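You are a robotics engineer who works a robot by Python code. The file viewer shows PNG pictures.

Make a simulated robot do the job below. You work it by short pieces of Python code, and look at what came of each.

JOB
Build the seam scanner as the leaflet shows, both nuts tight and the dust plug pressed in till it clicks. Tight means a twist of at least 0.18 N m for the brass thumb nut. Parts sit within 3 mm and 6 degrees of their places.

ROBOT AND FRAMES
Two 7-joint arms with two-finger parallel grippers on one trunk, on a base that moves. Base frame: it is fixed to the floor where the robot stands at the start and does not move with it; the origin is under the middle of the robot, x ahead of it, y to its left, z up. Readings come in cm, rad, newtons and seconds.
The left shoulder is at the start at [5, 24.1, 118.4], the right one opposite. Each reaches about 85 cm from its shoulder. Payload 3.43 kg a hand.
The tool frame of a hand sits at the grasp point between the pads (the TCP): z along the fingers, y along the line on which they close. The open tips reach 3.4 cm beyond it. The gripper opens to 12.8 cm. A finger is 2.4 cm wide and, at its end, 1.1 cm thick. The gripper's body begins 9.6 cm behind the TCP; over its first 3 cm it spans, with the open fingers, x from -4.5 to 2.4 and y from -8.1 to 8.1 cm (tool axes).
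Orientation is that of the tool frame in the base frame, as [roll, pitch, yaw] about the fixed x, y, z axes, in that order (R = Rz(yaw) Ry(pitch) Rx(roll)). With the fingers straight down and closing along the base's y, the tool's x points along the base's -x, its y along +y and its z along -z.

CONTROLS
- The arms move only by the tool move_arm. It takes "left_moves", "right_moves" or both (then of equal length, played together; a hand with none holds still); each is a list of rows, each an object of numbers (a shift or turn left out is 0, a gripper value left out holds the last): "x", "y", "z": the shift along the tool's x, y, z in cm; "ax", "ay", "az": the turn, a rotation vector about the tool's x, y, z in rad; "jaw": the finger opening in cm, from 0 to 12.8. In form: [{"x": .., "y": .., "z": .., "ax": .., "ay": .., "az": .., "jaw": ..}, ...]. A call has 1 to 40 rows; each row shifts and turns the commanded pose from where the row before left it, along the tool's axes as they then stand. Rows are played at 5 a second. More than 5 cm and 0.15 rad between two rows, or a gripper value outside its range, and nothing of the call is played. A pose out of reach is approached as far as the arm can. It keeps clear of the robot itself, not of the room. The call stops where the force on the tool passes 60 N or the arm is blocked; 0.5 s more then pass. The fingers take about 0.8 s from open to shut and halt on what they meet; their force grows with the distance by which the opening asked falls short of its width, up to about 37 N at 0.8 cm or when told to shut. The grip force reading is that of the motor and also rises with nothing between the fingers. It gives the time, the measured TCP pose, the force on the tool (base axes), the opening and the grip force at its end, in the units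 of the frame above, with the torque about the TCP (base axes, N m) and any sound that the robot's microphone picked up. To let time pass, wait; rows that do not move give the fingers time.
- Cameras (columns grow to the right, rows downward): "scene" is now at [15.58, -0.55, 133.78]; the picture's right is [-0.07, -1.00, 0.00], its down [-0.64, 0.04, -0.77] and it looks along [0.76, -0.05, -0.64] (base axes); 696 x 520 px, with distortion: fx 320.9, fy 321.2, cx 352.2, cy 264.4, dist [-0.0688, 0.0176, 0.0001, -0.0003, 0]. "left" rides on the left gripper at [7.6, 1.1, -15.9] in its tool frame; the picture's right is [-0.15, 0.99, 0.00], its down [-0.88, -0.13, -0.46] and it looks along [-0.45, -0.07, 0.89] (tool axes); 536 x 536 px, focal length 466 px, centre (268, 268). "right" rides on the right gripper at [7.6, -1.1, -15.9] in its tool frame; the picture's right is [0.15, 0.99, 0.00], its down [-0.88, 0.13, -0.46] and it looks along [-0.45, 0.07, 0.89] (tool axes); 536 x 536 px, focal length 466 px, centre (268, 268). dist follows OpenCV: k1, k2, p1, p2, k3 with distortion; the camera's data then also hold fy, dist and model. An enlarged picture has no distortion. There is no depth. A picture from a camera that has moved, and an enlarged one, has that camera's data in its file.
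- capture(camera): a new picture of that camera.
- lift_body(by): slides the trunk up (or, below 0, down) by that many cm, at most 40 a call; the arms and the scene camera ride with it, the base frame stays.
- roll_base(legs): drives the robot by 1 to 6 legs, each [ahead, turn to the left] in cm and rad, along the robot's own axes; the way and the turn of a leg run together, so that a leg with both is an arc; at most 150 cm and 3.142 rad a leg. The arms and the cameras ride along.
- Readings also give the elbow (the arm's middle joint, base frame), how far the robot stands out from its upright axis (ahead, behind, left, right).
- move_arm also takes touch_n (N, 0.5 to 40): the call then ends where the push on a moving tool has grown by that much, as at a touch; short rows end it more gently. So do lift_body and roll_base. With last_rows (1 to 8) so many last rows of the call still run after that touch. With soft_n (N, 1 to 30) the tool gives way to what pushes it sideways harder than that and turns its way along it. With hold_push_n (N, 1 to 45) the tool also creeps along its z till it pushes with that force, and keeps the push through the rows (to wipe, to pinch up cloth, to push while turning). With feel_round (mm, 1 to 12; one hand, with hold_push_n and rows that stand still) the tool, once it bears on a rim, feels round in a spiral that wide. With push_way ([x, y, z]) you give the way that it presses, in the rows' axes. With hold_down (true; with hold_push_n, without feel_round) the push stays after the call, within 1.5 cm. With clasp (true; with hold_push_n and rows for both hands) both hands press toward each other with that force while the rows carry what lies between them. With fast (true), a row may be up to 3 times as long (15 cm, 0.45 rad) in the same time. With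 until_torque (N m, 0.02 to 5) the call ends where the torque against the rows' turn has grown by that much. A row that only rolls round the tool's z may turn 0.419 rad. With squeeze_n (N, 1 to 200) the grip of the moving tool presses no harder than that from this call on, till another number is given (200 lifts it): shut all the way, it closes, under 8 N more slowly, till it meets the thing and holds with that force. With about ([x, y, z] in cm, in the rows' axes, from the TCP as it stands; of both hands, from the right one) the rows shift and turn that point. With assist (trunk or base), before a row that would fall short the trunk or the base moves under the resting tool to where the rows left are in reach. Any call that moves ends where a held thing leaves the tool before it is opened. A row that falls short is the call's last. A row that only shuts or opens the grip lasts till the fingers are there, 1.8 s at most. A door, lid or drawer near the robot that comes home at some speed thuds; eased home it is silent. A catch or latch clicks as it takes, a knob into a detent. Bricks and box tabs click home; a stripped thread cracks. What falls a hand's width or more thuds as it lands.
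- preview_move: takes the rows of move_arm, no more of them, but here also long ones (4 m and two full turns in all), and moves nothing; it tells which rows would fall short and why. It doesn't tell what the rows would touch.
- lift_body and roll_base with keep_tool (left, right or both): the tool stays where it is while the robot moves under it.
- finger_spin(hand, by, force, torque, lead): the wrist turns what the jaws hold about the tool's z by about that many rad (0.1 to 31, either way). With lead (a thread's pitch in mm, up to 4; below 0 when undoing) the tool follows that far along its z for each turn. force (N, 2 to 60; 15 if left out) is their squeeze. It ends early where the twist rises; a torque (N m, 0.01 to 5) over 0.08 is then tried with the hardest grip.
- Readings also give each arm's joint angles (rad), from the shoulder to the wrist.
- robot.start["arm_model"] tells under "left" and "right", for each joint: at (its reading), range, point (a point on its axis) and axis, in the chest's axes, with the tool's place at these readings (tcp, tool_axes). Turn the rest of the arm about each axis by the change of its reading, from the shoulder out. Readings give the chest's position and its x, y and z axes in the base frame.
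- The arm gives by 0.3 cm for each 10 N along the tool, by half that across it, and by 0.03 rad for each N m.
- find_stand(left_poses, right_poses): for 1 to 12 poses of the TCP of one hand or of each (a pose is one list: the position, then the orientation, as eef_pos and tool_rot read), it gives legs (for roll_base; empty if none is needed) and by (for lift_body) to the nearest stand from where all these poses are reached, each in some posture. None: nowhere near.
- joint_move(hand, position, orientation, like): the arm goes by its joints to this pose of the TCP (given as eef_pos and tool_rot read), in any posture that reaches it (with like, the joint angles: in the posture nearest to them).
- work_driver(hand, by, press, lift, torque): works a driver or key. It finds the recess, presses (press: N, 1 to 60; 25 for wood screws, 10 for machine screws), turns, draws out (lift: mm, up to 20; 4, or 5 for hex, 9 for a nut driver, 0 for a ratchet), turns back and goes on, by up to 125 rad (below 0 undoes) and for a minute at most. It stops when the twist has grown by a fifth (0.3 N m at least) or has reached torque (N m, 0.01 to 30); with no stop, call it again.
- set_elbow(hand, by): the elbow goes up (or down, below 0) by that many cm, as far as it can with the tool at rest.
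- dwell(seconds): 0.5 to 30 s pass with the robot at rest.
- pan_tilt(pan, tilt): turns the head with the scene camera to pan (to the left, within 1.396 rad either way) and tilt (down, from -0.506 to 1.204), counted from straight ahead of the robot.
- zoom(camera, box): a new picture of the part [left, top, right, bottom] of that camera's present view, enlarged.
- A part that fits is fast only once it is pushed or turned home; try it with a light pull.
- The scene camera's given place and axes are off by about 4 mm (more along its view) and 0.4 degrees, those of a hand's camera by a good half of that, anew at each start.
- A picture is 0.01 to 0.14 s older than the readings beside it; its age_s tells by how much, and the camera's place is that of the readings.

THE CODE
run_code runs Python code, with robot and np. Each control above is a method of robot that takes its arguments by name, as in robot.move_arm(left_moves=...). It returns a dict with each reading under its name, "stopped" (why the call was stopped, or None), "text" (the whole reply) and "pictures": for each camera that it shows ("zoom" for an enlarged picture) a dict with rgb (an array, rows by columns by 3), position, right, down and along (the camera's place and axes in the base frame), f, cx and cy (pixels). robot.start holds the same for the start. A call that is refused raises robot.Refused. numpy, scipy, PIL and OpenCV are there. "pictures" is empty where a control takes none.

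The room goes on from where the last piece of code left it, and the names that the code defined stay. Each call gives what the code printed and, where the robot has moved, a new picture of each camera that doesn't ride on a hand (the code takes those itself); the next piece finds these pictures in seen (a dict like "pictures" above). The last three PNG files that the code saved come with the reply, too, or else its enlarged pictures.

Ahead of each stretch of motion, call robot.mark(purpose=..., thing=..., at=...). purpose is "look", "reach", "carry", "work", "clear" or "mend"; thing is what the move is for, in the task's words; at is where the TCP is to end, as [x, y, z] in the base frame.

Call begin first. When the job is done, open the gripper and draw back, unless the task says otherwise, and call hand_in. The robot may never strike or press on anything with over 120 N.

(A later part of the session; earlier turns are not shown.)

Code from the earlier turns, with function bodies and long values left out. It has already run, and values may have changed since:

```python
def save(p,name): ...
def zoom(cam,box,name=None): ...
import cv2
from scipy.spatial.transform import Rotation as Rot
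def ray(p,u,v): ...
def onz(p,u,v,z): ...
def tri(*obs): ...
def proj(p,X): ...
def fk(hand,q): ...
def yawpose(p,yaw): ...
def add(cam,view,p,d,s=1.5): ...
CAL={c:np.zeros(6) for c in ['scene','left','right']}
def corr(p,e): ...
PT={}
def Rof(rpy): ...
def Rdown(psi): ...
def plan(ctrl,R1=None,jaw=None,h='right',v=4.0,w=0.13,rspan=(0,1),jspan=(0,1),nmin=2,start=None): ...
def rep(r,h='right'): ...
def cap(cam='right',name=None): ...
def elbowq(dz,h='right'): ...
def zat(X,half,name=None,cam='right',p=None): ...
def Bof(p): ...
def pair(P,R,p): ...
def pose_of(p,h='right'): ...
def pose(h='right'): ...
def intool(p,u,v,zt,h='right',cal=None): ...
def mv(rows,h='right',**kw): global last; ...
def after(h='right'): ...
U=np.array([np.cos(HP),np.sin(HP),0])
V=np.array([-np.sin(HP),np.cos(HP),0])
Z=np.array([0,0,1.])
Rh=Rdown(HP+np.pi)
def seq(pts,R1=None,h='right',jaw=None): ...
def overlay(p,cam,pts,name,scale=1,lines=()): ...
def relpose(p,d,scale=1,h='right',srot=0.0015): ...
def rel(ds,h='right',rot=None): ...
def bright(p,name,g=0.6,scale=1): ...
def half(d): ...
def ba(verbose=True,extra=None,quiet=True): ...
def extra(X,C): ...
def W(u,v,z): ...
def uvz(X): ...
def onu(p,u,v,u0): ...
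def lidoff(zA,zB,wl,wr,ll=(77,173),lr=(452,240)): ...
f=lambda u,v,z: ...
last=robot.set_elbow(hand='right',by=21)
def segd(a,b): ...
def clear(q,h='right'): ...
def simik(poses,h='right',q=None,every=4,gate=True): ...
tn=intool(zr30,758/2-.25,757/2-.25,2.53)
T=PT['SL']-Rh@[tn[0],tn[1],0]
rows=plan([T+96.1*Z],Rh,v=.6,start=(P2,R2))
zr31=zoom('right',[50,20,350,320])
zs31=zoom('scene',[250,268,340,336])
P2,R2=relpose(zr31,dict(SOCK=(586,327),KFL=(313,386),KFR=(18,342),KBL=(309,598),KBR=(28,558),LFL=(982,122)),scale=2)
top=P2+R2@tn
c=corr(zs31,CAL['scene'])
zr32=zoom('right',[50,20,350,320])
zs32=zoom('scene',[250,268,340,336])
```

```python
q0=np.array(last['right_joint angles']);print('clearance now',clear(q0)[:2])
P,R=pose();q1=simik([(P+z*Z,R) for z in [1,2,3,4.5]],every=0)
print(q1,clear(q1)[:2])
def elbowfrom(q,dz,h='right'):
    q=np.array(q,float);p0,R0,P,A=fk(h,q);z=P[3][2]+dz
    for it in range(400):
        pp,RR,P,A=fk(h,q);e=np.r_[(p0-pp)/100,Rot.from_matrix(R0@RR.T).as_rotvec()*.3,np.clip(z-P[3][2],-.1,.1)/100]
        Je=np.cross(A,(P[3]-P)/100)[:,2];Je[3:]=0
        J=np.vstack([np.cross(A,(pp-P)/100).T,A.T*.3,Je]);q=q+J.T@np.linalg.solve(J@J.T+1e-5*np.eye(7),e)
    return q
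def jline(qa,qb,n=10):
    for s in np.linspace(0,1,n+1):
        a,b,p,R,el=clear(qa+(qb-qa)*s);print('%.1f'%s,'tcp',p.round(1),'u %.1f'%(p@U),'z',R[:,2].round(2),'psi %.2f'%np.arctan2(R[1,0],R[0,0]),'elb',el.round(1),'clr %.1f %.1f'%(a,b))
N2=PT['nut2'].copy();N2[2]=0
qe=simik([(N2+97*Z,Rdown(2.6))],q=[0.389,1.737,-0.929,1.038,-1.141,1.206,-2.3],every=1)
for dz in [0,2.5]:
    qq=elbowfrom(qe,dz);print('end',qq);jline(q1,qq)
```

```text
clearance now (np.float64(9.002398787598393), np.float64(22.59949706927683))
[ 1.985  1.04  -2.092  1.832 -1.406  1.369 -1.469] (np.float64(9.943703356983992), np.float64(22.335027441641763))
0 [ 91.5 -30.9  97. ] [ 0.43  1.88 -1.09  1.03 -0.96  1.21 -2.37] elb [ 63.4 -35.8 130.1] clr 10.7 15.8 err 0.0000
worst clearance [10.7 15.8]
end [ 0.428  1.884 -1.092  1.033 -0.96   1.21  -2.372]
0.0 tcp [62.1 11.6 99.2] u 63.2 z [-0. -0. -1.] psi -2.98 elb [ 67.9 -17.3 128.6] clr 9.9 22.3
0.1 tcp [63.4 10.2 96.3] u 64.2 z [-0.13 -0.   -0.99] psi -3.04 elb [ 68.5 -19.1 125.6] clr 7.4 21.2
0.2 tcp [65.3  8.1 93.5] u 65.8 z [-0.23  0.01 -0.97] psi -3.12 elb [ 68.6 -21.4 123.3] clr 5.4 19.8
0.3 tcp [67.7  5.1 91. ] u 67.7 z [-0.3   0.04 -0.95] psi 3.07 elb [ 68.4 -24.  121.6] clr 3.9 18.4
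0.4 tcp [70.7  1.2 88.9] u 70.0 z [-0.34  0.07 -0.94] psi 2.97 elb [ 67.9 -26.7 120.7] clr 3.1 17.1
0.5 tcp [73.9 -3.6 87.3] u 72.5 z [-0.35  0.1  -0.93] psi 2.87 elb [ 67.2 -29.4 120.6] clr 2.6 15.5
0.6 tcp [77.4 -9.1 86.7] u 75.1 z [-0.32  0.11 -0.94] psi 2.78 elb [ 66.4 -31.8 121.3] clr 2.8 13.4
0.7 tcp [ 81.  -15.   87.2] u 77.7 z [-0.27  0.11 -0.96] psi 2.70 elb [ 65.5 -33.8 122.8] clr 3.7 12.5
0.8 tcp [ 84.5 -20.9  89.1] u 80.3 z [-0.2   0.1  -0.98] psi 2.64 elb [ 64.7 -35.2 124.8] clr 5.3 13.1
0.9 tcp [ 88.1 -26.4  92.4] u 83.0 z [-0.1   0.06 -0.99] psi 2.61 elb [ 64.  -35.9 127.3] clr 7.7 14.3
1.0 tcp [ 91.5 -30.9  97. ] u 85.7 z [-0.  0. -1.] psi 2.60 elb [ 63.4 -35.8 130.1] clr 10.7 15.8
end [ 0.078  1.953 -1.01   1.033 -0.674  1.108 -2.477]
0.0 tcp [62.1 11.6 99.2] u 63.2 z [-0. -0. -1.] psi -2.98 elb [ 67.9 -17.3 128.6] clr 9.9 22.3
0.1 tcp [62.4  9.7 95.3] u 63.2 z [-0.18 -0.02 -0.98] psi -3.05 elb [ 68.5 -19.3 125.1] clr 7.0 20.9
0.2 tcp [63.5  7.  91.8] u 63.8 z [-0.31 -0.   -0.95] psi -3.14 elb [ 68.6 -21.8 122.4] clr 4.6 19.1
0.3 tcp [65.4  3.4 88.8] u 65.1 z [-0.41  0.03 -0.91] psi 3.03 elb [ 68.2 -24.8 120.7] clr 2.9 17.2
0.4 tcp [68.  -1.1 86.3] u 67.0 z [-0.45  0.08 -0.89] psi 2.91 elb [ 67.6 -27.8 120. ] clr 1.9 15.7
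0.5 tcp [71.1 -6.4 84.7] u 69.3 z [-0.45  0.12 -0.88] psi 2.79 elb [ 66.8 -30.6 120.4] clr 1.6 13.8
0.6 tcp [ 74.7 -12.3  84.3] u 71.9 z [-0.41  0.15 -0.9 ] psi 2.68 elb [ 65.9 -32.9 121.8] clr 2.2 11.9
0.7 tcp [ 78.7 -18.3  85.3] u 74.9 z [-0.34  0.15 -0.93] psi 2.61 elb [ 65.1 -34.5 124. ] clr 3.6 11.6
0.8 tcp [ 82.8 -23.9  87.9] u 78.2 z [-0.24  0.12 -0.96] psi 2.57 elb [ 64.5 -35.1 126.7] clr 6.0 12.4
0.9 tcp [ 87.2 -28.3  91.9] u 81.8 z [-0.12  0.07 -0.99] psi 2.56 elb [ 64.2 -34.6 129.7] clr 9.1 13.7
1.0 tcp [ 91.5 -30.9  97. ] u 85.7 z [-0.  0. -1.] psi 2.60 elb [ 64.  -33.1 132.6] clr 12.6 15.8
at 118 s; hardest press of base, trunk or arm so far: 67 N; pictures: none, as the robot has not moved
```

```python
q1=simik([(P+z*Z,R) for z in [1,2,3,4,5.5]],every=0)
def jscore(qa,qb):
    L=[clear(qa+(qb-qa)*s) for s in np.linspace(0,1,21)]
    return min(l[0] for l in L),min(l[1] for l in L),min(l[2][2] for l in L),max(l[2]@U for l in L)
for zh_ in [97,100]:
  for tgt in [N2, W(80,-38,0)]:
    qe=simik([(tgt+zh_*Z,Rdown(2.7))],q=[0.389,1.8,-0.929,1.038,-1.141,1.206,-2.3],every=0,gate=False)
    for dz in [0,-2,-3,-4,-5,-6,-8]:
        qq=elbowfrom(qe,dz);print(zh_,tgt[:2],dz,qq.round(2),clear(qq)[4].round(1),np.round(jscore(q1,qq),1))
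```

```text
97 [ 91.499 -30.924] 0 [ 0.45  1.88 -1.1   1.03 -0.98  1.22 -2.47] [ 63.4 -35.9 129.9] [ 2.8 12.2 87.3 85.7]
97 [ 91.499 -30.924] -2 [ 0.73  1.84 -1.21  1.03 -1.15  1.3  -2.42] [ 63.  -37.2 127.9] [ 3.5 13.  89.5 85.7]
97 [ 91.499 -30.924] -3 [ 0.88  1.83 -1.28  1.03 -1.22  1.34 -2.4 ] [ 62.9 -37.7 126.9] [ 3.8 13.4 90.7 85.7]
97 [ 91.499 -30.924] -4 [ 1.03  1.82 -1.35  1.03 -1.3   1.37 -2.39] [ 62.8 -38.1 125.9] [ 4.1 13.7 92.  85.7]
97 [ 91.499 -30.924] -5 [ 1.18  1.81 -1.43  1.03 -1.37  1.41 -2.38] [ 62.7 -38.4 124.9] [ 4.3 14.1 93.3 85.7]
97 [ 91.499 -30.924] -6 [ 1.34  1.81 -1.52  1.03 -1.43  1.45 -2.38] [ 62.6 -38.6 123.9] [ 4.5 14.5 94.6 85.8]
97 [ 91.499 -30.924] -8 [ 1.65  1.81 -1.68  1.03 -1.57  1.53 -2.37] [ 62.5 -38.8 121.9] [ 4.  15.2 96.9 86.6]
97 [ 84.882 -25.279] 0 [ 0.45  2.05 -1.11  1.49 -1.02  1.06 -2.18] [ 60.9 -37.1 134.3] [ 2.5  7.2 88.3 80. ]
97 [ 84.882 -25.279] -2 [ 0.63  2.01 -1.18  1.49 -1.14  1.14 -2.13] [ 60.6 -38.6 132.3] [ 3.   7.7 89.5 80. ]
97 [ 84.882 -25.279] -3 [ 0.73  2.   -1.21  1.49 -1.19  1.18 -2.11] [ 60.5 -39.3 131.3] [ 3.2  7.9 90.1 80. ]
97 [ 84.882 -25.279] -4 [ 0.82  1.98 -1.25  1.49 -1.24  1.22 -2.1 ] [ 60.4 -39.8 130.3] [ 3.5  8.1 90.8 80. ]
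97 [ 84.882 -25.279] -5 [ 0.91  1.97 -1.3   1.49 -1.29  1.26 -2.08] [ 60.3 -40.3 129.3] [ 3.7  8.3 91.4 80. ]
97 [ 84.882 -25.279] -6 [ 1.01  1.96 -1.34  1.49 -1.33  1.3  -2.07] [ 60.2 -40.7 128.3] [ 3.9  8.5 92.1 80. ]
97 [ 84.882 -25.279] -8 [ 1.2   1.95 -1.44  1.49 -1.42  1.37 -2.06] [ 60.1 -41.3 126.3] [ 4.2  8.9 93.6 80. ]
100 [ 91.499 -30.924] 0 [ 0.46  1.92 -1.05  1.04 -0.99  1.28 -2.46] [ 62.8 -36.2 131. ] [ 3.1 12.1 88.7 85.7]
100 [ 91.499 -30.924] -2 [ 0.69  1.88 -1.12  1.04 -1.16  1.36 -2.42] [ 62.6 -37.4 129. ] [ 3.6 12.9 90.8 85.7]
100 [ 91.499 -30.924] -3 [ 0.82  1.86 -1.16  1.04 -1.23  1.4  -2.4 ] [ 62.6 -37.8 128. ] [ 3.9 13.4 91.9 85.7]
100 [ 91.499 -30.924] -4 [ 0.94  1.85 -1.22  1.04 -1.3   1.44 -2.39] [ 62.5 -38.2 127. ] [ 4.1 13.8 93.1 85.7]
100 [ 91.499 -30.924] -5 [ 1.08  1.83 -1.28  1.04 -1.37  1.48 -2.38] [ 62.5 -38.5 126. ] [ 4.3 14.2 94.4 85.7]
100 [ 91.499 -30.924] -6 [ 1.22  1.83 -1.35  1.04 -1.44  1.51 -2.37] [ 62.5 -38.6 125. ] [ 4.5 14.7 95.7 85.7]
100 [ 91.499 -30.924] -8 [ 1.51  1.81 -1.5   1.04 -1.57  1.59 -2.37] [ 62.5 -38.8 123. ] [ 4.7 15.6 98.5 86.4]
100 [ 84.882 -25.279] 0 [ 0.47  2.09 -1.07  1.49 -1.01  1.13 -2.18] [ 60.  -37.5 135.4] [ 2.8  7.3 89.7 80. ]
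100 [ 84.882 -25.279] -2 [ 0.63  2.05 -1.11  1.49 -1.12  1.21 -2.14] [ 59.9 -38.9 133.4] [ 3.3  7.9 90.9 80. ]
100 [ 84.882 -25.279] -3 [ 0.71  2.03 -1.14  1.49 -1.17  1.25 -2.12] [ 59.9 -39.5 132.4] [ 3.5  8.1 91.5 80. ]
100 [ 84.882 -25.279] -4 [ 0.79  2.02 -1.17  1.49 -1.22  1.29 -2.1 ] [ 59.9 -40.  131.4] [ 3.8  8.4 92.1 80. ]
100 [ 84.882 -25.279] -5 [ 0.87  2.   -1.2   1.49 -1.27  1.32 -2.09] [ 59.8 -40.5 130.4] [ 3.9  8.7 92.8 80. ]
100 [ 84.882 -25.279] -6 [ 0.96  1.99 -1.24  1.49 -1.31  1.36 -2.08] [ 59.8 -40.8 129.4] [ 4.1  9.  93.5 80. ]
100 [ 84.882 -25.279] -8 [ 1.13  1.97 -1.32  1.49 -1.39  1.43 -2.06] [ 59.8 -41.4 127.4] [ 4.4  9.4 94.9 80. ]
at 118 s; hardest press of base, trunk or arm so far: 67 N; pictures: none, as the robot has not moved
```

```python
robot.mark(purpose='clear',thing='brass thumb nut',at=list(P+5.5*Z))
mv([{'jaw':3.6}]+rel([[0,0,.8],[0,0,2.2],[0,0,2.5]]))
q1=np.array(last['right_joint angles'])
qe=simik([(N2+100*Z,Rdown(2.75))],q=[0.389,1.8,-0.929,1.038,-1.141,1.206,-2.3],every=0,gate=False)
for dz in [-7,-8,-9]:
    qq=elbowfrom(qe,dz);print(dz,qq,np.round(jscore(q1,qq),1))
qB=elbowfrom(qe,-8);jline(q1,qB)
zs33=zoom('scene',[250,268,340,336]);bright(zs33,'c.png',.8,1)
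```

```text
t 120.0 stop: None | pos [ 62.08  11.65 100.33] psi -2.986 zax [-0.004 -0.002] F [-0.4, -0.7, -0.2] M [-0.04, 0.0, -0.01] gap 3.63 gf 0.1 
   elbow [68.14, -17.6, 128.7] q [1.988, 1.045, -2.065, 1.836, -1.4, 1.396, -1.466] chest z 122.58
    {"right joints allow a turn about the tool's z of": [4.538, -1.396], 'hardest press of base, trunk or arm so far': '67 N', 'stops so far': 1}
   camTCP [ 62.18   11.531 100.241] psi -2.983 zax [-0.002 -0.002]
-7 [ 1.372  1.818 -1.427  1.035 -1.504  1.553 -2.42 ] [ 4.7 15.  97.2 86. ]
-8 [ 1.522  1.814 -1.506  1.035 -1.569  1.591 -2.419] [ 4.7 15.5 98.6 86.4]
-9 [ 1.674  1.814 -1.588  1.035 -1.634  1.629 -2.42 ] [ 4.3 15.9 99.8 86.9]
0.0 tcp [ 62.   11.6 100.1] u 63.0 z [-0. -0. -1.] psi -2.98 elb [ 67.9 -17.4 128.6] clr 10.0 22.4
0.1 tcp [ 65.9  10.9 100.1] u 66.8 z [-0.02  0.03 -1.  ] psi -3.02 elb [ 68.3 -19.4 127.3] clr 8.7 21.6
0.2 tcp [70.1  9.4 99.9] u 70.7 z [-0.03  0.05 -1.  ] psi -3.07 elb [ 68.4 -21.5 126. ] clr 7.6 20.7
0.3 tcp [74.2  7.  99.7] u 74.4 z [-0.03  0.06 -1.  ] psi -3.12 elb [ 68.3 -23.7 124.9] clr 6.8 19.8
0.4 tcp [78.2  3.6 99.3] u 77.9 z [-0.03  0.07 -1.  ] psi 3.11 elb [ 68.1 -25.9 124. ] clr 6.0 19.1
0.5 tcp [82.  -0.5 99. ] u 80.9 z [-0.03  0.07 -1.  ] psi 3.05 elb [ 67.6 -28.2 123.3] clr 5.4 18.6
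0.6 tcp [85.2 -5.5 98.7] u 83.4 z [-0.02  0.06 -1.  ] psi 2.99 elb [ 66.9 -30.4 122.8] clr 5.0 16.8
0.7 tcp [ 87.9 -11.2  98.6] u 85.2 z [-0.02  0.05 -1.  ] psi 2.93 elb [ 66.1 -32.6 122.5] clr 4.7 15.7
0.8 tcp [ 89.9 -17.4  98.7] u 86.2 z [-0.01  0.04 -1.  ] psi 2.87 elb [ 65.  -34.7 122.5] clr 4.7 15.5
0.9 tcp [ 91.1 -24.   99.2] u 86.4 z [-0.01  0.02 -1.  ] psi 2.81 elb [ 63.8 -36.8 122.6] clr 4.8 16.1
1.0 tcp [ 91.5 -30.9 100. ] u 85.7 z [ 0.  0. -1.] psi 2.75 elb [ 62.5 -38.8 123. ] clr 5.2 16.1
at 120 s; hardest press of base, trunk or arm so far: 67 N; pictures: scene, c.png
```

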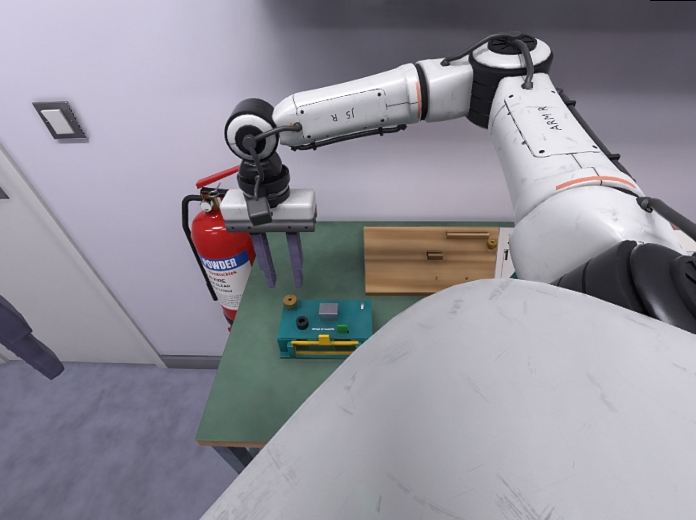

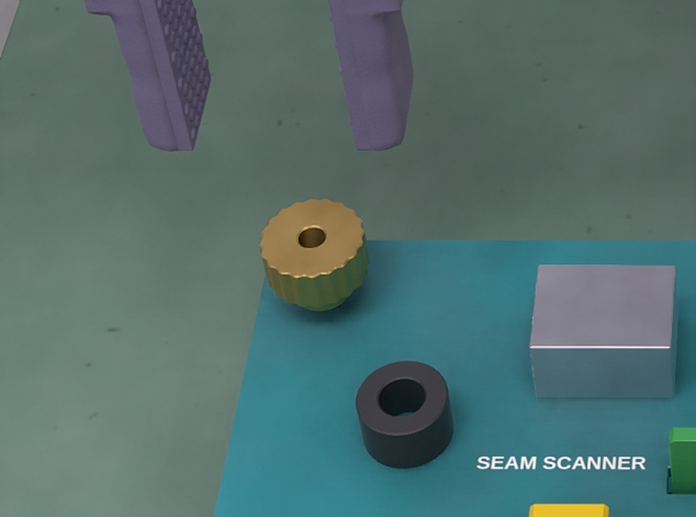

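```python
robot.mark(purpose='reach',thing='second brass thumb nut',at=list(N2+90.4*Z))
last=robot.joint_move(hand='right',position=[float(x) for x in N2+100*Z],orientation=[float(np.pi),0,2.75],like=[float(x) for x in qB]);rep(last);after()
print(clear(np.array(last['right_joint angles']))[:2])
```

```text
t 122.2 stop: None | pos [ 91.5  -30.91 100.15] psi 2.749 zax [0.003 0.004] F [-1.1, 0.5, 0.4] M [-0.02, -0.01, -0.01] gap 3.63 gf 0.1 
   elbow [62.63, -38.97, 123.66] q [1.414, 1.824, -1.452, 1.044, -1.517, 1.559, -2.419] chest z 122.65
    {'hardest press of base, trunk or arm so far': '67 N', 'stops so far': 1}
   camTCP [ 91.298 -31.032 100.041] psi 2.752 zax [0.001 0.003]
(np.float64(5.978008733822744), np.float64(16.203524121209195))
at 122 s; hardest press of base, trunk or arm so far: 67 N; pictures: scene
```

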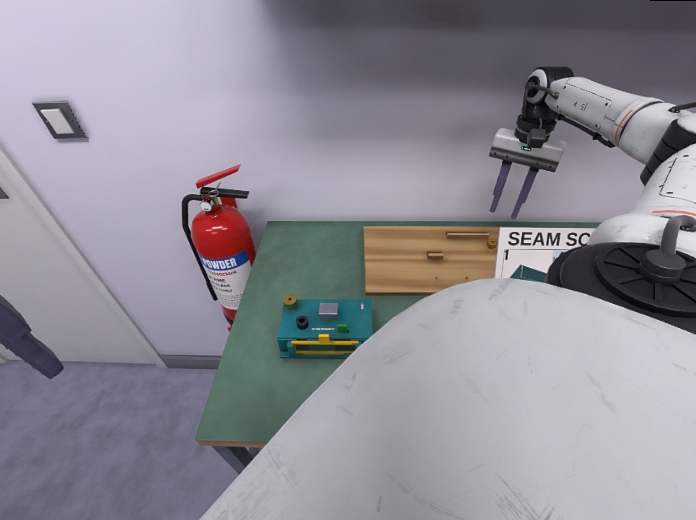

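```python
q0=np.array(last['right_joint angles']);P,R=pose();Rn=Rdown(2.85)
for dz in [9.5,11]:
    q=elbowfrom(q0,dz);print('dz',dz,q)
    plan([N2+90.4*Z],Rn);q=simik(plan.poses,q=q,every=9)
    T=PT['SR'].copy();T[2]=0
    plan([N2+94*Z,N2+98.5*Z,[79,-8,100],T+100*Z,T+96.3*Z],Rh,rspan=(.3,.9),start=plan.poses[-1]);q=simik(plan.poses,q=q,every=3,gate=False)
```

```text
dz 9.5 [ 0.222  1.977 -1.02   1.044 -0.78   1.194 -2.585]
0 [ 91.3 -31.   99. ] [ 0.23  1.97 -1.05  1.07 -0.78  1.16 -2.59] elb [ 63.4 -34.6 133.1] clr 13.3 15.5 err 0.0000
4 [ 91.5 -30.9  90.4] [ 0.22  1.8  -1.09  1.01 -0.82  1.04 -2.67] elb [ 65.1 -34.1 128.1] clr 8.3 14.9 err 0.0000
worst clearance [ 8.3 14.6]
0 [ 91.5 -30.9  91.7] [ 0.22  1.83 -1.09  1.02 -0.82  1.05 -2.67] elb [ 64.9 -34.2 128.9] clr 9.0 14.7 err 0.0000
3 [ 89.2 -26.6  98.4] [ 0.2   2.02 -0.98  1.26 -0.84  1.1  -2.51] elb [ 62.9 -34.2 134.6] clr 13.6 13.5 err 0.0000
6 [ 83.6 -16.6  99.4] [ 0.09  2.11 -0.74  1.57 -0.93  1.03 -2.26] elb [ 62.4 -32.3 137.5] clr 14.2 10.1 err 0.0000
9 [76.3 -7.8 99.9] [-0.05  2.16 -0.47  1.83 -1.03  0.99 -2.08] elb [ 62.5 -29.5 139.1] clr 13.4 10.6 err 0.0000
12 [66.2 -2.7 99.2] [-0.19  2.27 -0.25  2.12 -1.11  0.87 -1.83] elb [ 62.  -25.9 141.4] clr 13.9 8.7 err 0.0000
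14 [64.2 -1.9 96.3] [-0.33  2.29 -0.18  2.16 -1.18  0.77 -1.7 ] elb [ 62.8 -23.3 141. ] clr 13.0 9.3 err 0.0000
worst clearance [9.  8.7]
dz 11 [ 0.03   2.027 -1.013  1.044 -0.581  1.132 -2.667]
0 [ 91.3 -31.   99. ] [ 0.04  2.02 -1.03  1.07 -0.58  1.1  -2.67] elb [ 63.8 -32.5 134.6] clr 14.3 15.5 err 0.0000
4 [ 91.5 -30.9  90.4] [-0.02  1.84 -0.99  1.01 -0.67  0.99 -2.73] elb [ 65.6 -32.7 129.1] clr 9.1 14.9 err 0.0000
worst clearance [ 9.1 14.6]
0 [ 91.5 -30.9  91.7] [-0.01  1.87 -1.    1.02 -0.65  1.   -2.74] elb [ 65.4 -32.7 130. ] clr 9.9 14.7 err 0.0000
3 [ 89.2 -26.6  98.4] [ 0.    2.08 -0.96  1.26 -0.63  1.02 -2.61] elb [ 63.3 -31.7 136.4] clr 14.7 13.5 err 0.0000
6 [ 83.6 -16.6  99.4] [-0.11  2.23 -0.75  1.57 -0.69  0.91 -2.4 ] elb [ 62.1 -28.4 140.3] clr 15.0 10.1 err 0.0000
9 [76.3 -7.8 99.9] [-0.22  2.36 -0.52  1.83 -0.74  0.81 -2.27] elb [ 60.8 -24.6 143.1] clr 14.5 10.6 err 0.0000
12 [66.2 -2.7 99.2] [-0.3   2.53 -0.34  2.12 -0.77  0.64 -2.08] elb [ 58.3 -20.1 146. ] clr 15.0 8.7 err 0.0000
14 [64.2 -1.9 96.3] [-0.42  2.57 -0.29  2.16 -0.82  0.52 -1.97] elb [ 58.8 -17.1 145.3] clr 14.3 9.3 err 0.0001
worst clearance [9.9 8.7]
at 122 s; hardest press of base, trunk or arm so far: 67 N; pictures: none, as the robot has not moved
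```

```python
last=robot.set_elbow(hand='right',by=10.5);rep(last)
rows=plan([N2+96*Z,N2+92.6*Z],Rn,v=2.5);simik(plan.poses,every=9)
mv(rows)
zr34=zoom('right',[180,110,360,290]);bright(zr34,'b.png',.7,1);p=cap('right','a.png')
```

```text
t 124.5 stop: None | pos [ 91.59 -30.92  99.94] psi 2.751 zax [0.003 0.003] F [-0.3, 0.5, 0.0] M [0.01, -0.01, 0.03] gap 3.63 gf 0.1 
   elbow [63.42, -33.53, 133.96] q [0.133, 1.997, -1.009, 1.045, -0.702, 1.162, -2.613] chest z 122.73
    {'hardest press of base, trunk or arm so far': '67 N', 'stops so far': 1}
0 [ 91.5 -30.8  99.1] [ 0.13  1.98 -1.01  1.05 -0.71  1.15 -2.62] elb [ 63.5 -33.6 133.6] clr 13.7 15.7 err 0.0001
4 [ 91.5 -30.9  92.6] [ 0.12  1.85 -1.03  1.01 -0.75  1.05 -2.7 ] elb [ 64.8 -33.6 129.8] clr 9.8 14.7 err 0.0001
worst clearance [ 9.8 14.7]
t 125.8 stop: None | pos [ 91.43 -30.93  92.77] psi 2.844 zax [-0.002 -0.004] F [0.6, -0.4, -0.1] M [0.01, -0.02, 0.01] gap 3.63 gf 0.1 
   elbow [64.66, -33.58, 129.51] q [0.129, 1.854, -1.031, 1.016, -0.764, 1.059, -2.686] chest z 122.73
    {"right joints allow a turn about the tool's z of": [6.283, -0.349], 'hardest press of base, trunk or arm so far': '67 N', 'stops so far': 1}
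   camTCP [ 91.351 -30.951  92.785] psi 2.846 zax [-0.005 -0.005]
at 126 s; hardest press of base, trunk or arm so far: 67 N; pictures: scene, b.png, a.png
```

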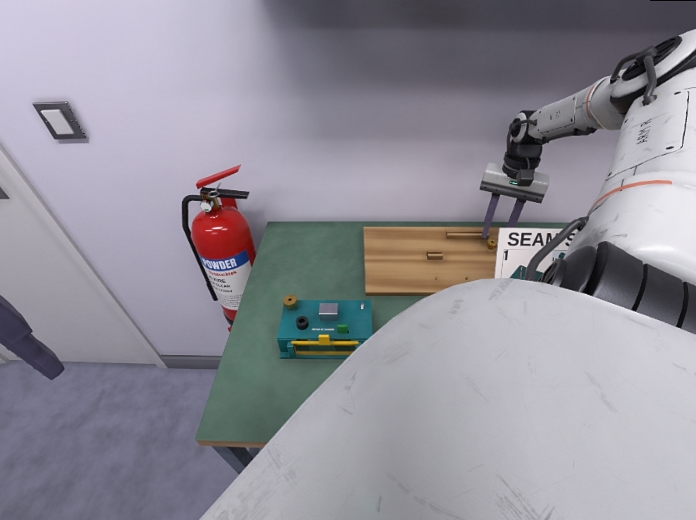

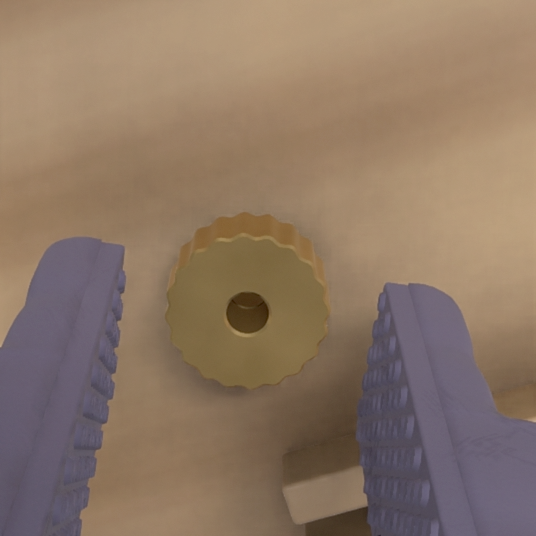

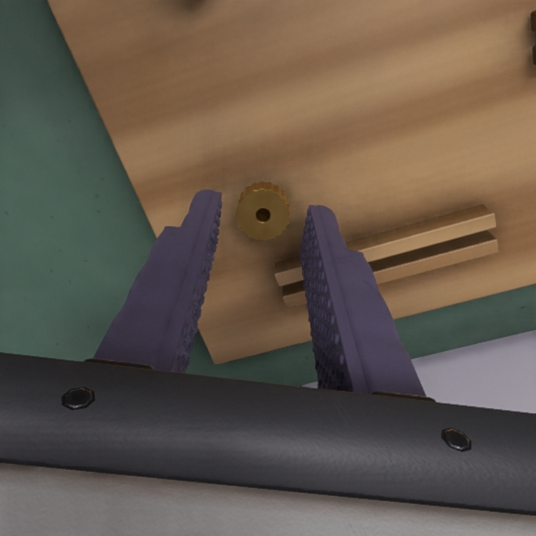

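```python
P,R=pose();t=intool(zr34,247.5,314.5,P[2]-87.9);print(t)
C=P+R@t;C[2]=0
rows=plan([C+92*Z,C+90.38*Z],Rn,v=0.8);simik(plan.poses,every=0)
mv(rows,touch_n=5)
if not last['stopped']: mv([{'jaw':0}])
zr35=zoom('right',[180,110,360,290]);bright(zr35,'b.png',.7,1)
```

```text
[-0.095  0.082  4.885]
t 127.6 stop: None | pos [ 91.68 -30.85  90.36] psi 2.853 zax [0.003 0.004] F [-0.8, -0.3, -0.7] M [-0.01, -0.01, -0.04] gap 3.63 gf 0.1 
   elbow [65.19, -33.7, 128.22] q [0.127, 1.798, -1.04, 0.983, -0.77, 1.025, -2.707] chest z 122.73
    {"right joints allow a turn about the tool's z of": [6.283, -0.349], 'hardest press of base, trunk or arm so far': '67 N', 'stops so far': 1}
   camTCP [ 91.618 -30.973  90.29 ] psi 2.854 zax [0.002 0.005]
t 128.3 stop: None | pos [ 91.68 -30.86  90.35] psi 2.853 zax [0.003 0.004] F [-1.2, -0.4, -0.2] M [-0.01, -0.03, 0.02] gap 2.39 gf 37.0 
   elbow [65.19, -33.7, 128.22] q [0.127, 1.798, -1.04, 0.983, -0.77, 1.025, -2.707] chest z 122.73
    {'left_mean force': [0.29, -0.17, 0.37], 'right_mean force': [-0.07, 0.3, 0.17], "right joints allow a turn about the tool's z of": [6.283, -0.349], 'hardest press of base, trunk or arm so far': '67 N', 'stops so far': 1}
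   camTCP [ 91.618 -30.986  90.28 ] psi 2.854 zax [0.002 0.005]
at 128 s; hardest press of base, trunk or arm so far: 67 N; pictures: scene, b.png
```

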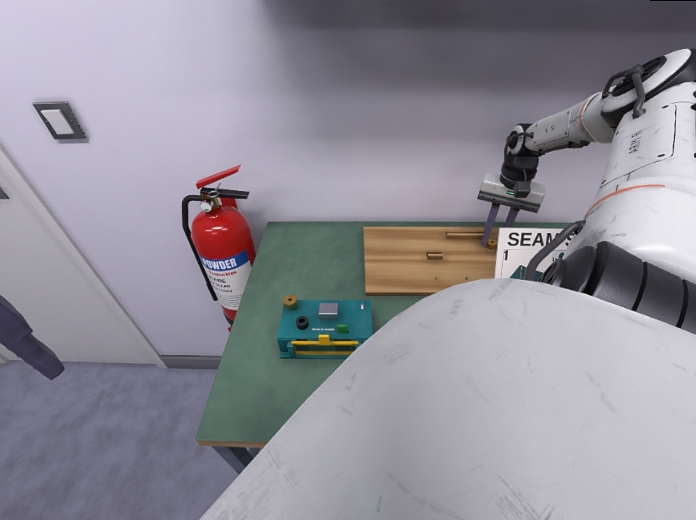

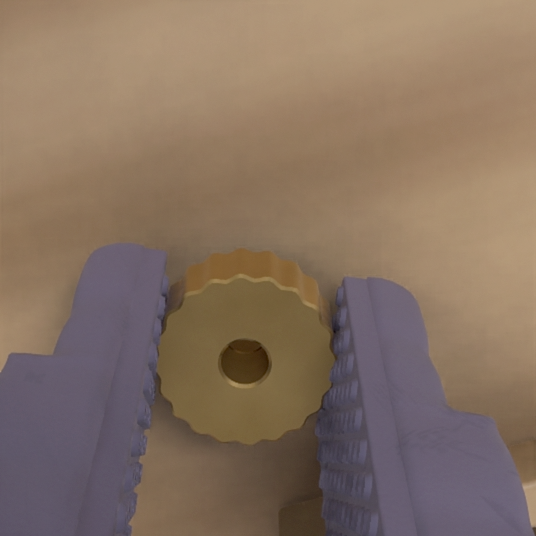

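```python
tn=intool(zr35,245,363.5,2.43);print('nut in tool',tn)
T=PT['SR']-Rh@[tn[0],tn[1],0];T[2]=0
robot.mark(purpose='carry',thing='second brass thumb nut',at=list(T+94.6*Z))
P=pose()[0]
rows=plan([P+3.5*Z,P+8*Z,[79,-8,100],T+100*Z,T+96.2*Z],Rh,rspan=(.3,.9));q=simik(plan.poses,every=5);assert q[1]>2
mv(rows)
zr36=zoom('right',[170,20,490,340]);bright(zr36,'b.png',.7,2)
zs36=zoom('scene',[305,268,395,336]);bright(zs36,'c.png',.8,1)
```

```text
nut in tool [0.1   0.039 2.43 ]
0 [ 91.6 -31.   91.6] [ 0.13  1.82 -1.04  0.99 -0.76  1.04 -2.71] elb [ 65.  -33.7 128.9] clr 9.0 14.8 err 0.0000
5 [ 85.6 -19.9  99.1] [ 0.05  2.12 -0.82  1.47 -0.82  1.   -2.37] elb [ 62.3 -31.9 137.6] clr 14.5 10.9 err 0.0000
10 [ 73.2  -5.7 100. ] [-0.16  2.28 -0.41  1.91 -0.94  0.88 -2.09] elb [ 61.4 -26.7 141.7] clr 14.1 9.8 err 0.0000
14 [64.3 -1.9 96.2] [-0.38  2.4  -0.23  2.15 -1.05  0.65 -1.8 ] elb [ 61.1 -20.7 143. ] clr 13.7 9.3 err 0.0000
worst clearance [9.  8.7]
t 131.8 stop: None | pos [64.37 -2.04 96.06] psi -2.990 zax [ 0.003 -0.007] F [-0.6, -1.0, -1.5] M [-0.01, -0.02, 0.0] gap 2.39 gf 36.9 
   elbow [61.81, -22.17, 141.71] q [-0.353, 2.316, -0.199, 2.154, -1.155, 0.731, -1.726] chest z 122.74
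    {"right joints allow a turn about the tool's z of": [4.887, -1.396], 'hardest press of base, trunk or arm so far': '67 N', 'stops so far': 1}
   camTCP [64.188 -2.146 96.167] psi -2.990 zax [ 0.002 -0.005]
at 132 s; hardest press of base, trunk or arm so far: 67 N; pictures: scene, b.png, c.png
```

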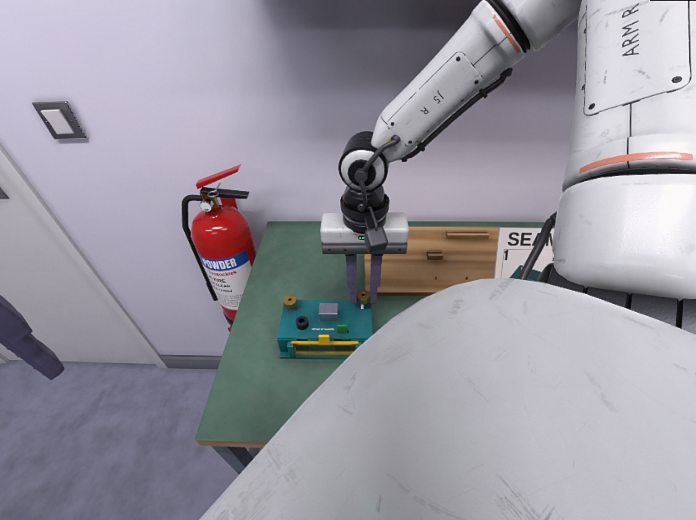

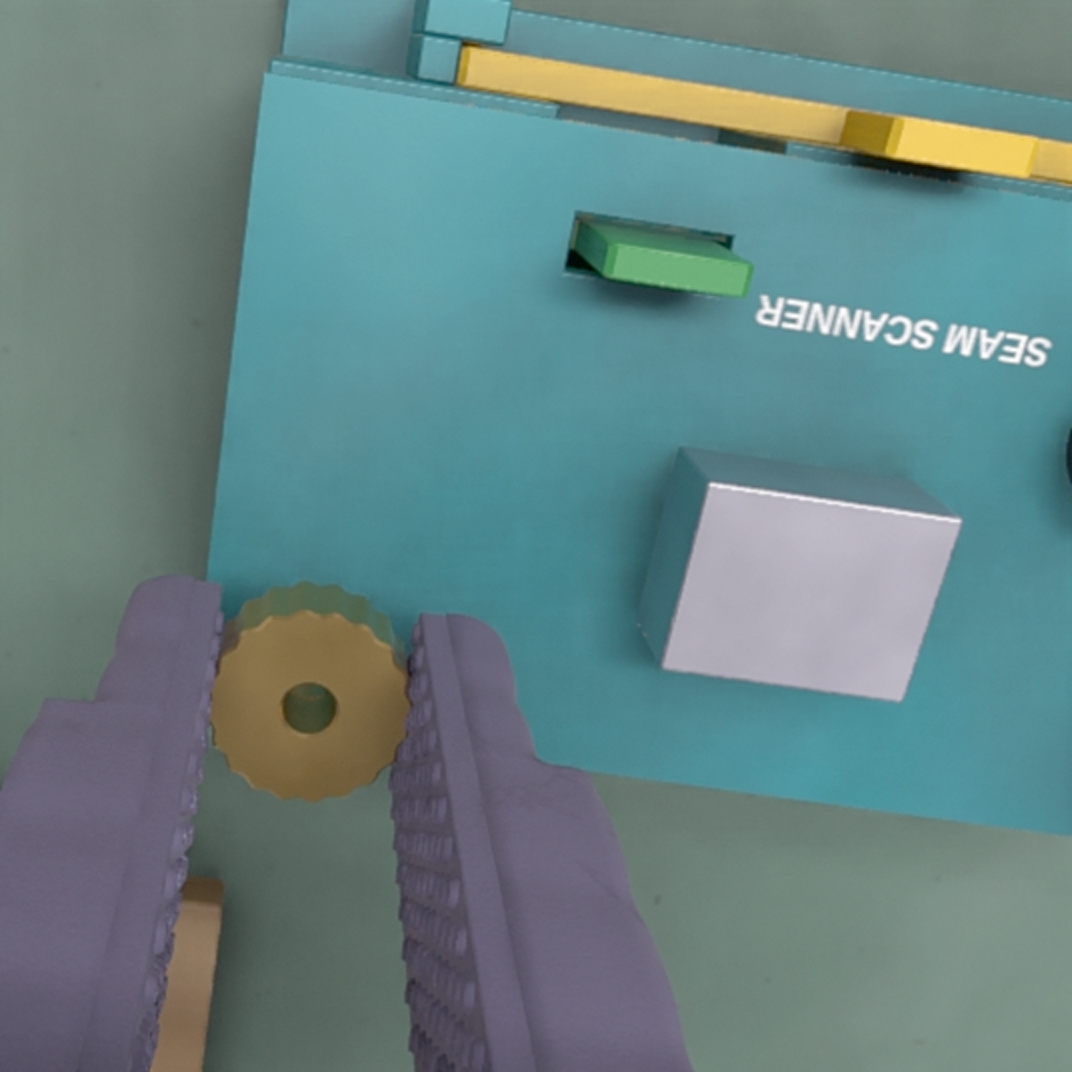

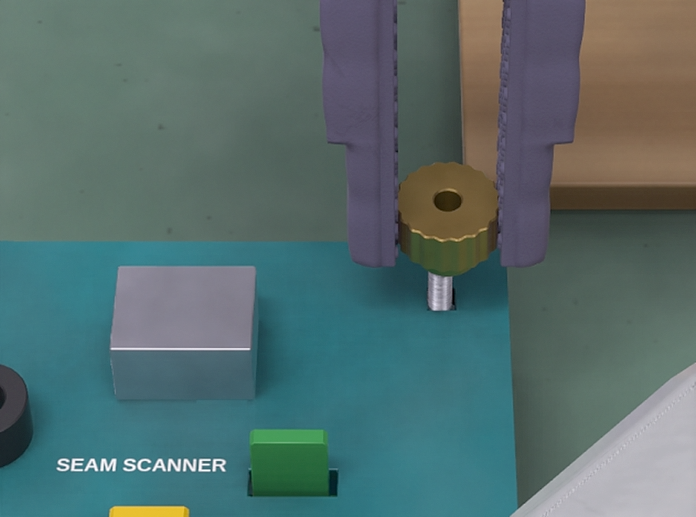

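```python
PT['LFR']=PT['LFL']+PT['LBR']-PT['LBL']
P2,R2=relpose(zr36,dict(KFL=(961,520),KFR=(709,484),KBL=(903,701),KBR=(662,668),LFR=(263,72)),scale=2)
tn=intool(zr36,309.5/2-.25,709/2-.25,2.43);print(tn)
top=P2+R2@tn;print('nut top',uvz(top),'bottom-stud',uvz(P2+R2@(tn+[0,0,2.0])-PT['SR']))
c=corr(zs36,CAL['scene']);print('scene nut',uvz(onz(c,448,200,top[2])),'stud foot',uvz(onz(c,440,300,89.85)),'KFR',uvz(onz(c,254.5,349,PT['KFR'][2])),uvz(PT['KFR']),uvz(PT['SR']))
print(uvz(tri((c,448,200),(corr(zr36,CAL['right']),310/2,709.5/2))[0]))
```

```text
relpose [64.31  -2.038 96.085] d [ 0.122  0.108 -0.081] psi -2.991 zax [ 0.003 -0.005] rms 0.52
[0.12  0.041 2.43 ]
nut top [ 63.121 -11.85   93.655] bottom-stud [-0.003 -0.142  0.429]
scene nut [ 63.215 -11.792  93.655] stud foot [ 63.214 -11.656  89.85 ] KFR [60.099 -7.148 91.828] [60.035 -7.145 91.828] [ 63.127 -11.719  91.226]
[ 62.893 -11.865  93.994]
at 132 s; hardest press of base, trunk or arm so far: 67 N; pictures: none, as the robot has not moved
```

```python
mv(rel([.12*V-.1*Z]+[-.15*Z]*5+[-.2*Z]*6),touch_n=5)
zr37=zoom('right',[170,20,490,340]);bright(zr37,'b.png',.7,2)
zs37=zoom('scene',[305,268,395,336]);bright(zs37,'c.png',.8,1)
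```

```text
t 134.6 stop: stopped in row 12 (right hand): the force on the tool changed by as much as was asked; the commanded pose now lies on the row's line, as far along as the tool got | pos [64.38 -1.73 94.57] psi -2.990 zax [ 0.002 -0.007] F [0.4, -3.1, 0.4] M [0.04, -0.01, 0.05] gap 2.39 gf 36.7 
   elbow [62.69, -21.28, 140.7] q [-0.422, 2.313, -0.175, 2.14, -1.192, 0.696, -1.695] chest z 122.76
    {"right joints allow a turn about the tool's z of": [4.887, -1.396], 'hardest press of base, trunk or arm so far': '67 N', 'stops so far': 1, 'stopped in row 12 (right hand)': "the force on the tool changed by as much as was asked; the commanded pose now lies on the row's line, as far along as the tool got"}
   camTCP [64.117 -1.923 94.652] psi -2.989 zax [ 0.001 -0.006]
at 135 s; hardest press of base, trunk or arm so far: 67 N; pictures: scene, b.png, c.png
```

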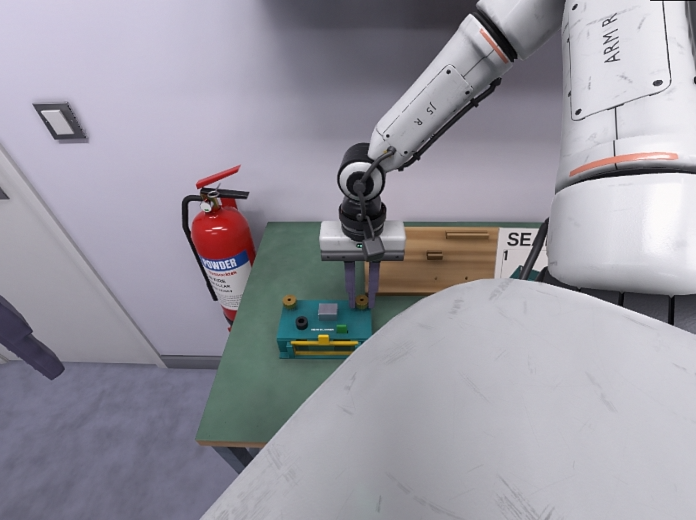

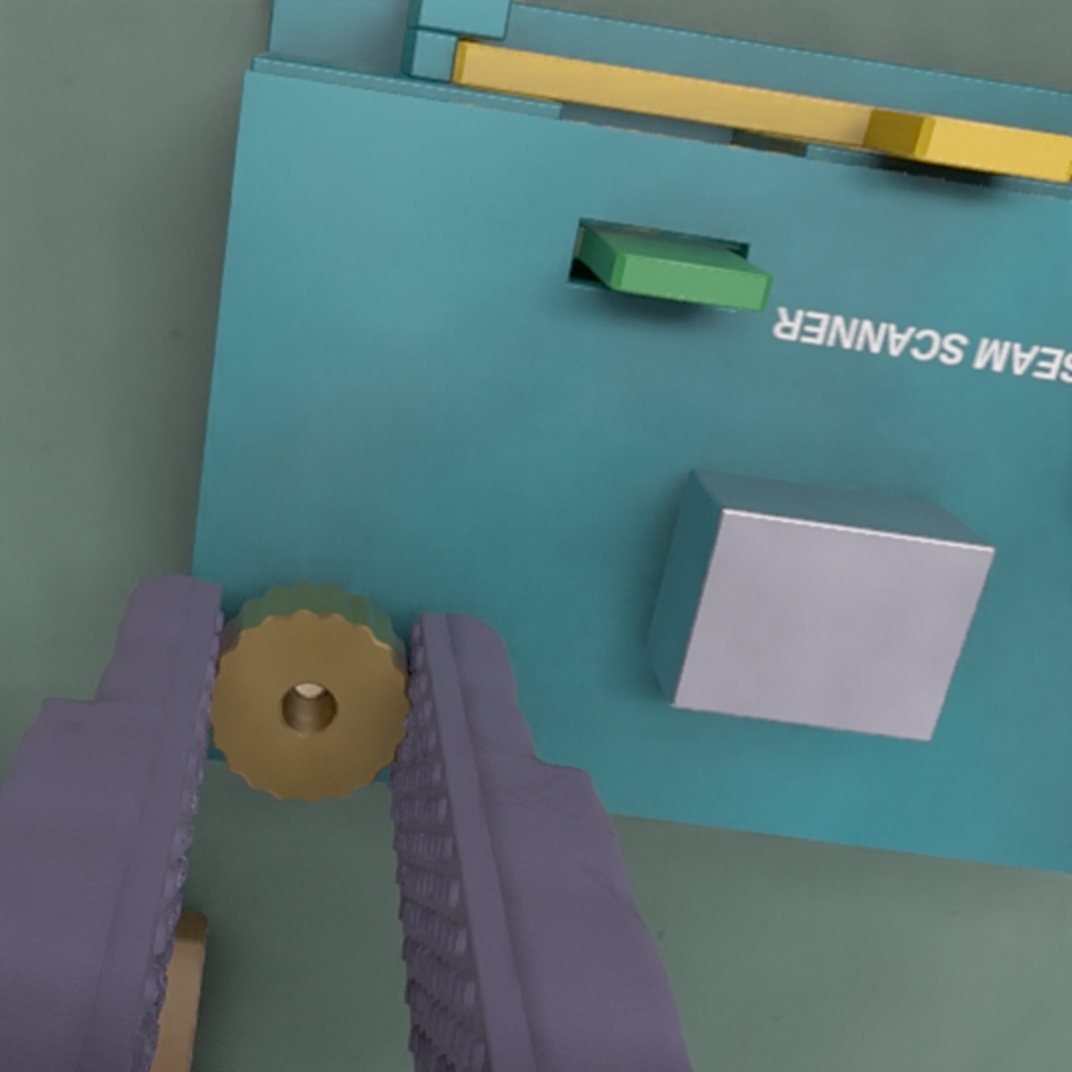

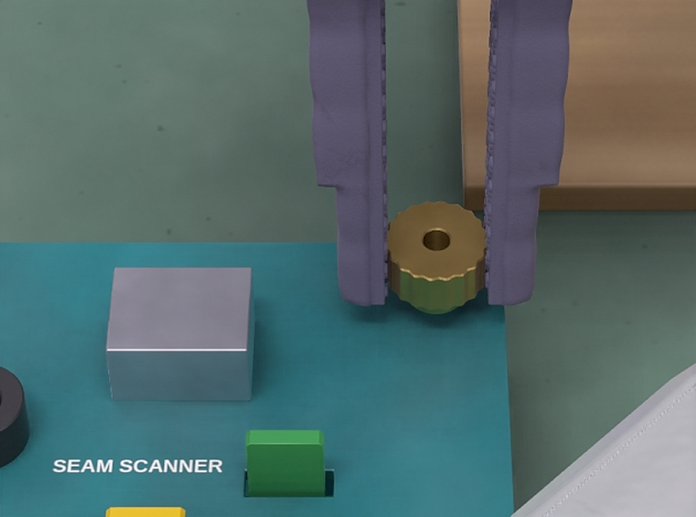

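```python
P=pose()[0]
robot.mark(purpose='work',thing='right brass thumb nut',at=list(P-.3*Z))
last=robot.finger_spin(hand='right',by=6.3,force=15,torque=0.08,lead=1.0);rep(last);after();print(last['text'][-500:])
p=cap('right','a.png')
zs38=zoom('scene',[305,268,395,336]);bright(zs38,'c.png',.8,1)
```

```text
t 157.7 stop: None | pos [64.24 -1.55 94.38] psi -0.886 zax [-0.009  0.002] F [0.3, -0.4, -0.3] M [0.02, -0.02, 0.0] gap 3.86 gf 0.1 
   elbow [61.57, -19.62, 142.11] q [-0.449, 2.395, -0.211, 2.135, -1.075, 0.609, 2.403] chest z 122.71
    {'left_mean force': [-0.05, -0.39, -0.49], 'right_mean force': [-0.11, 0.71, -0.2], 'hardest press of base, trunk or arm so far': '67 N', 'stops so far': 1, 'fingers rolled': 6.301, 'strokes': 6}
   camTCP [64.171 -1.626 94.555] psi -0.887 zax [-0.008  0.   ]
ight_grip_force: 0.1
right_joint angles: [-0.449, 2.395, -0.211, 2.135, -1.075, 0.609, 2.403]
right_elbow: [61.57, -19.62, 142.11]
trunk travel left (down, up): [-39.8, 0.3]
robot x, y, heading: [13.94, -13.92, 1.107]
stands out: [41.6, 28.0, 38.2, 52.4]
chest position: [13.94, -14.11, 122.71]
chest axes: [[0.4448, 0.8956, 0.0], [-0.8956, 0.4448, 0.0], [0.0, 0.0, 1.0]]
head pan, tilt: [-0.949, 0.75]
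hardest press of base, trunk or arm so far: 67 N
stops so far: 1
fingers rolled: 6.301
strokes: 6
at 158 s; hardest press of base, trunk or arm so far: 67 N; pictures: scene, a.png, c.png
```

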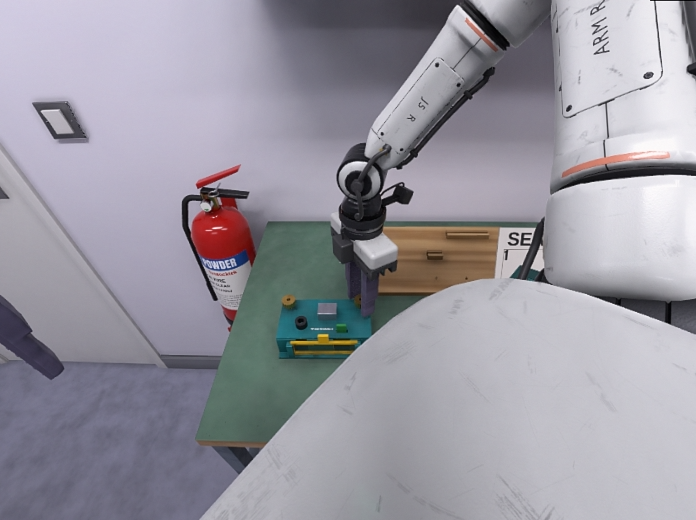

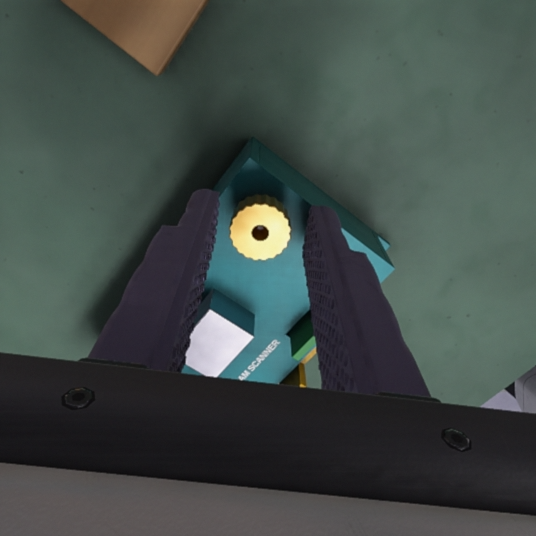

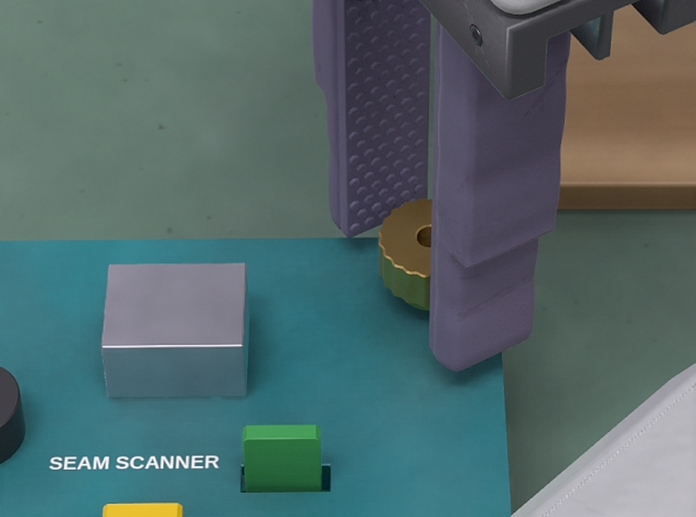

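```python
zr38=zoom('right',[215,187,305,277]);bright(zr38,'b.png',.6,2)
im=zr37['rgb'][int((187-20)*536/320):int((277-20)*536/320),int((215-170)*536/320):int((305-170)*536/320)]
bright({'rgb':cv2.resize(im,(536,536),interpolation=cv2.INTER_CUBIC)},'a.png',.6,2)
zs38=zoom('scene',[262,275,392,372]);bright(zs38,'c.png',.8,2)
```

```text
at 158 s; hardest press of base, trunk or arm so far: 67 N; pictures: b.png, a.png, c.png
```

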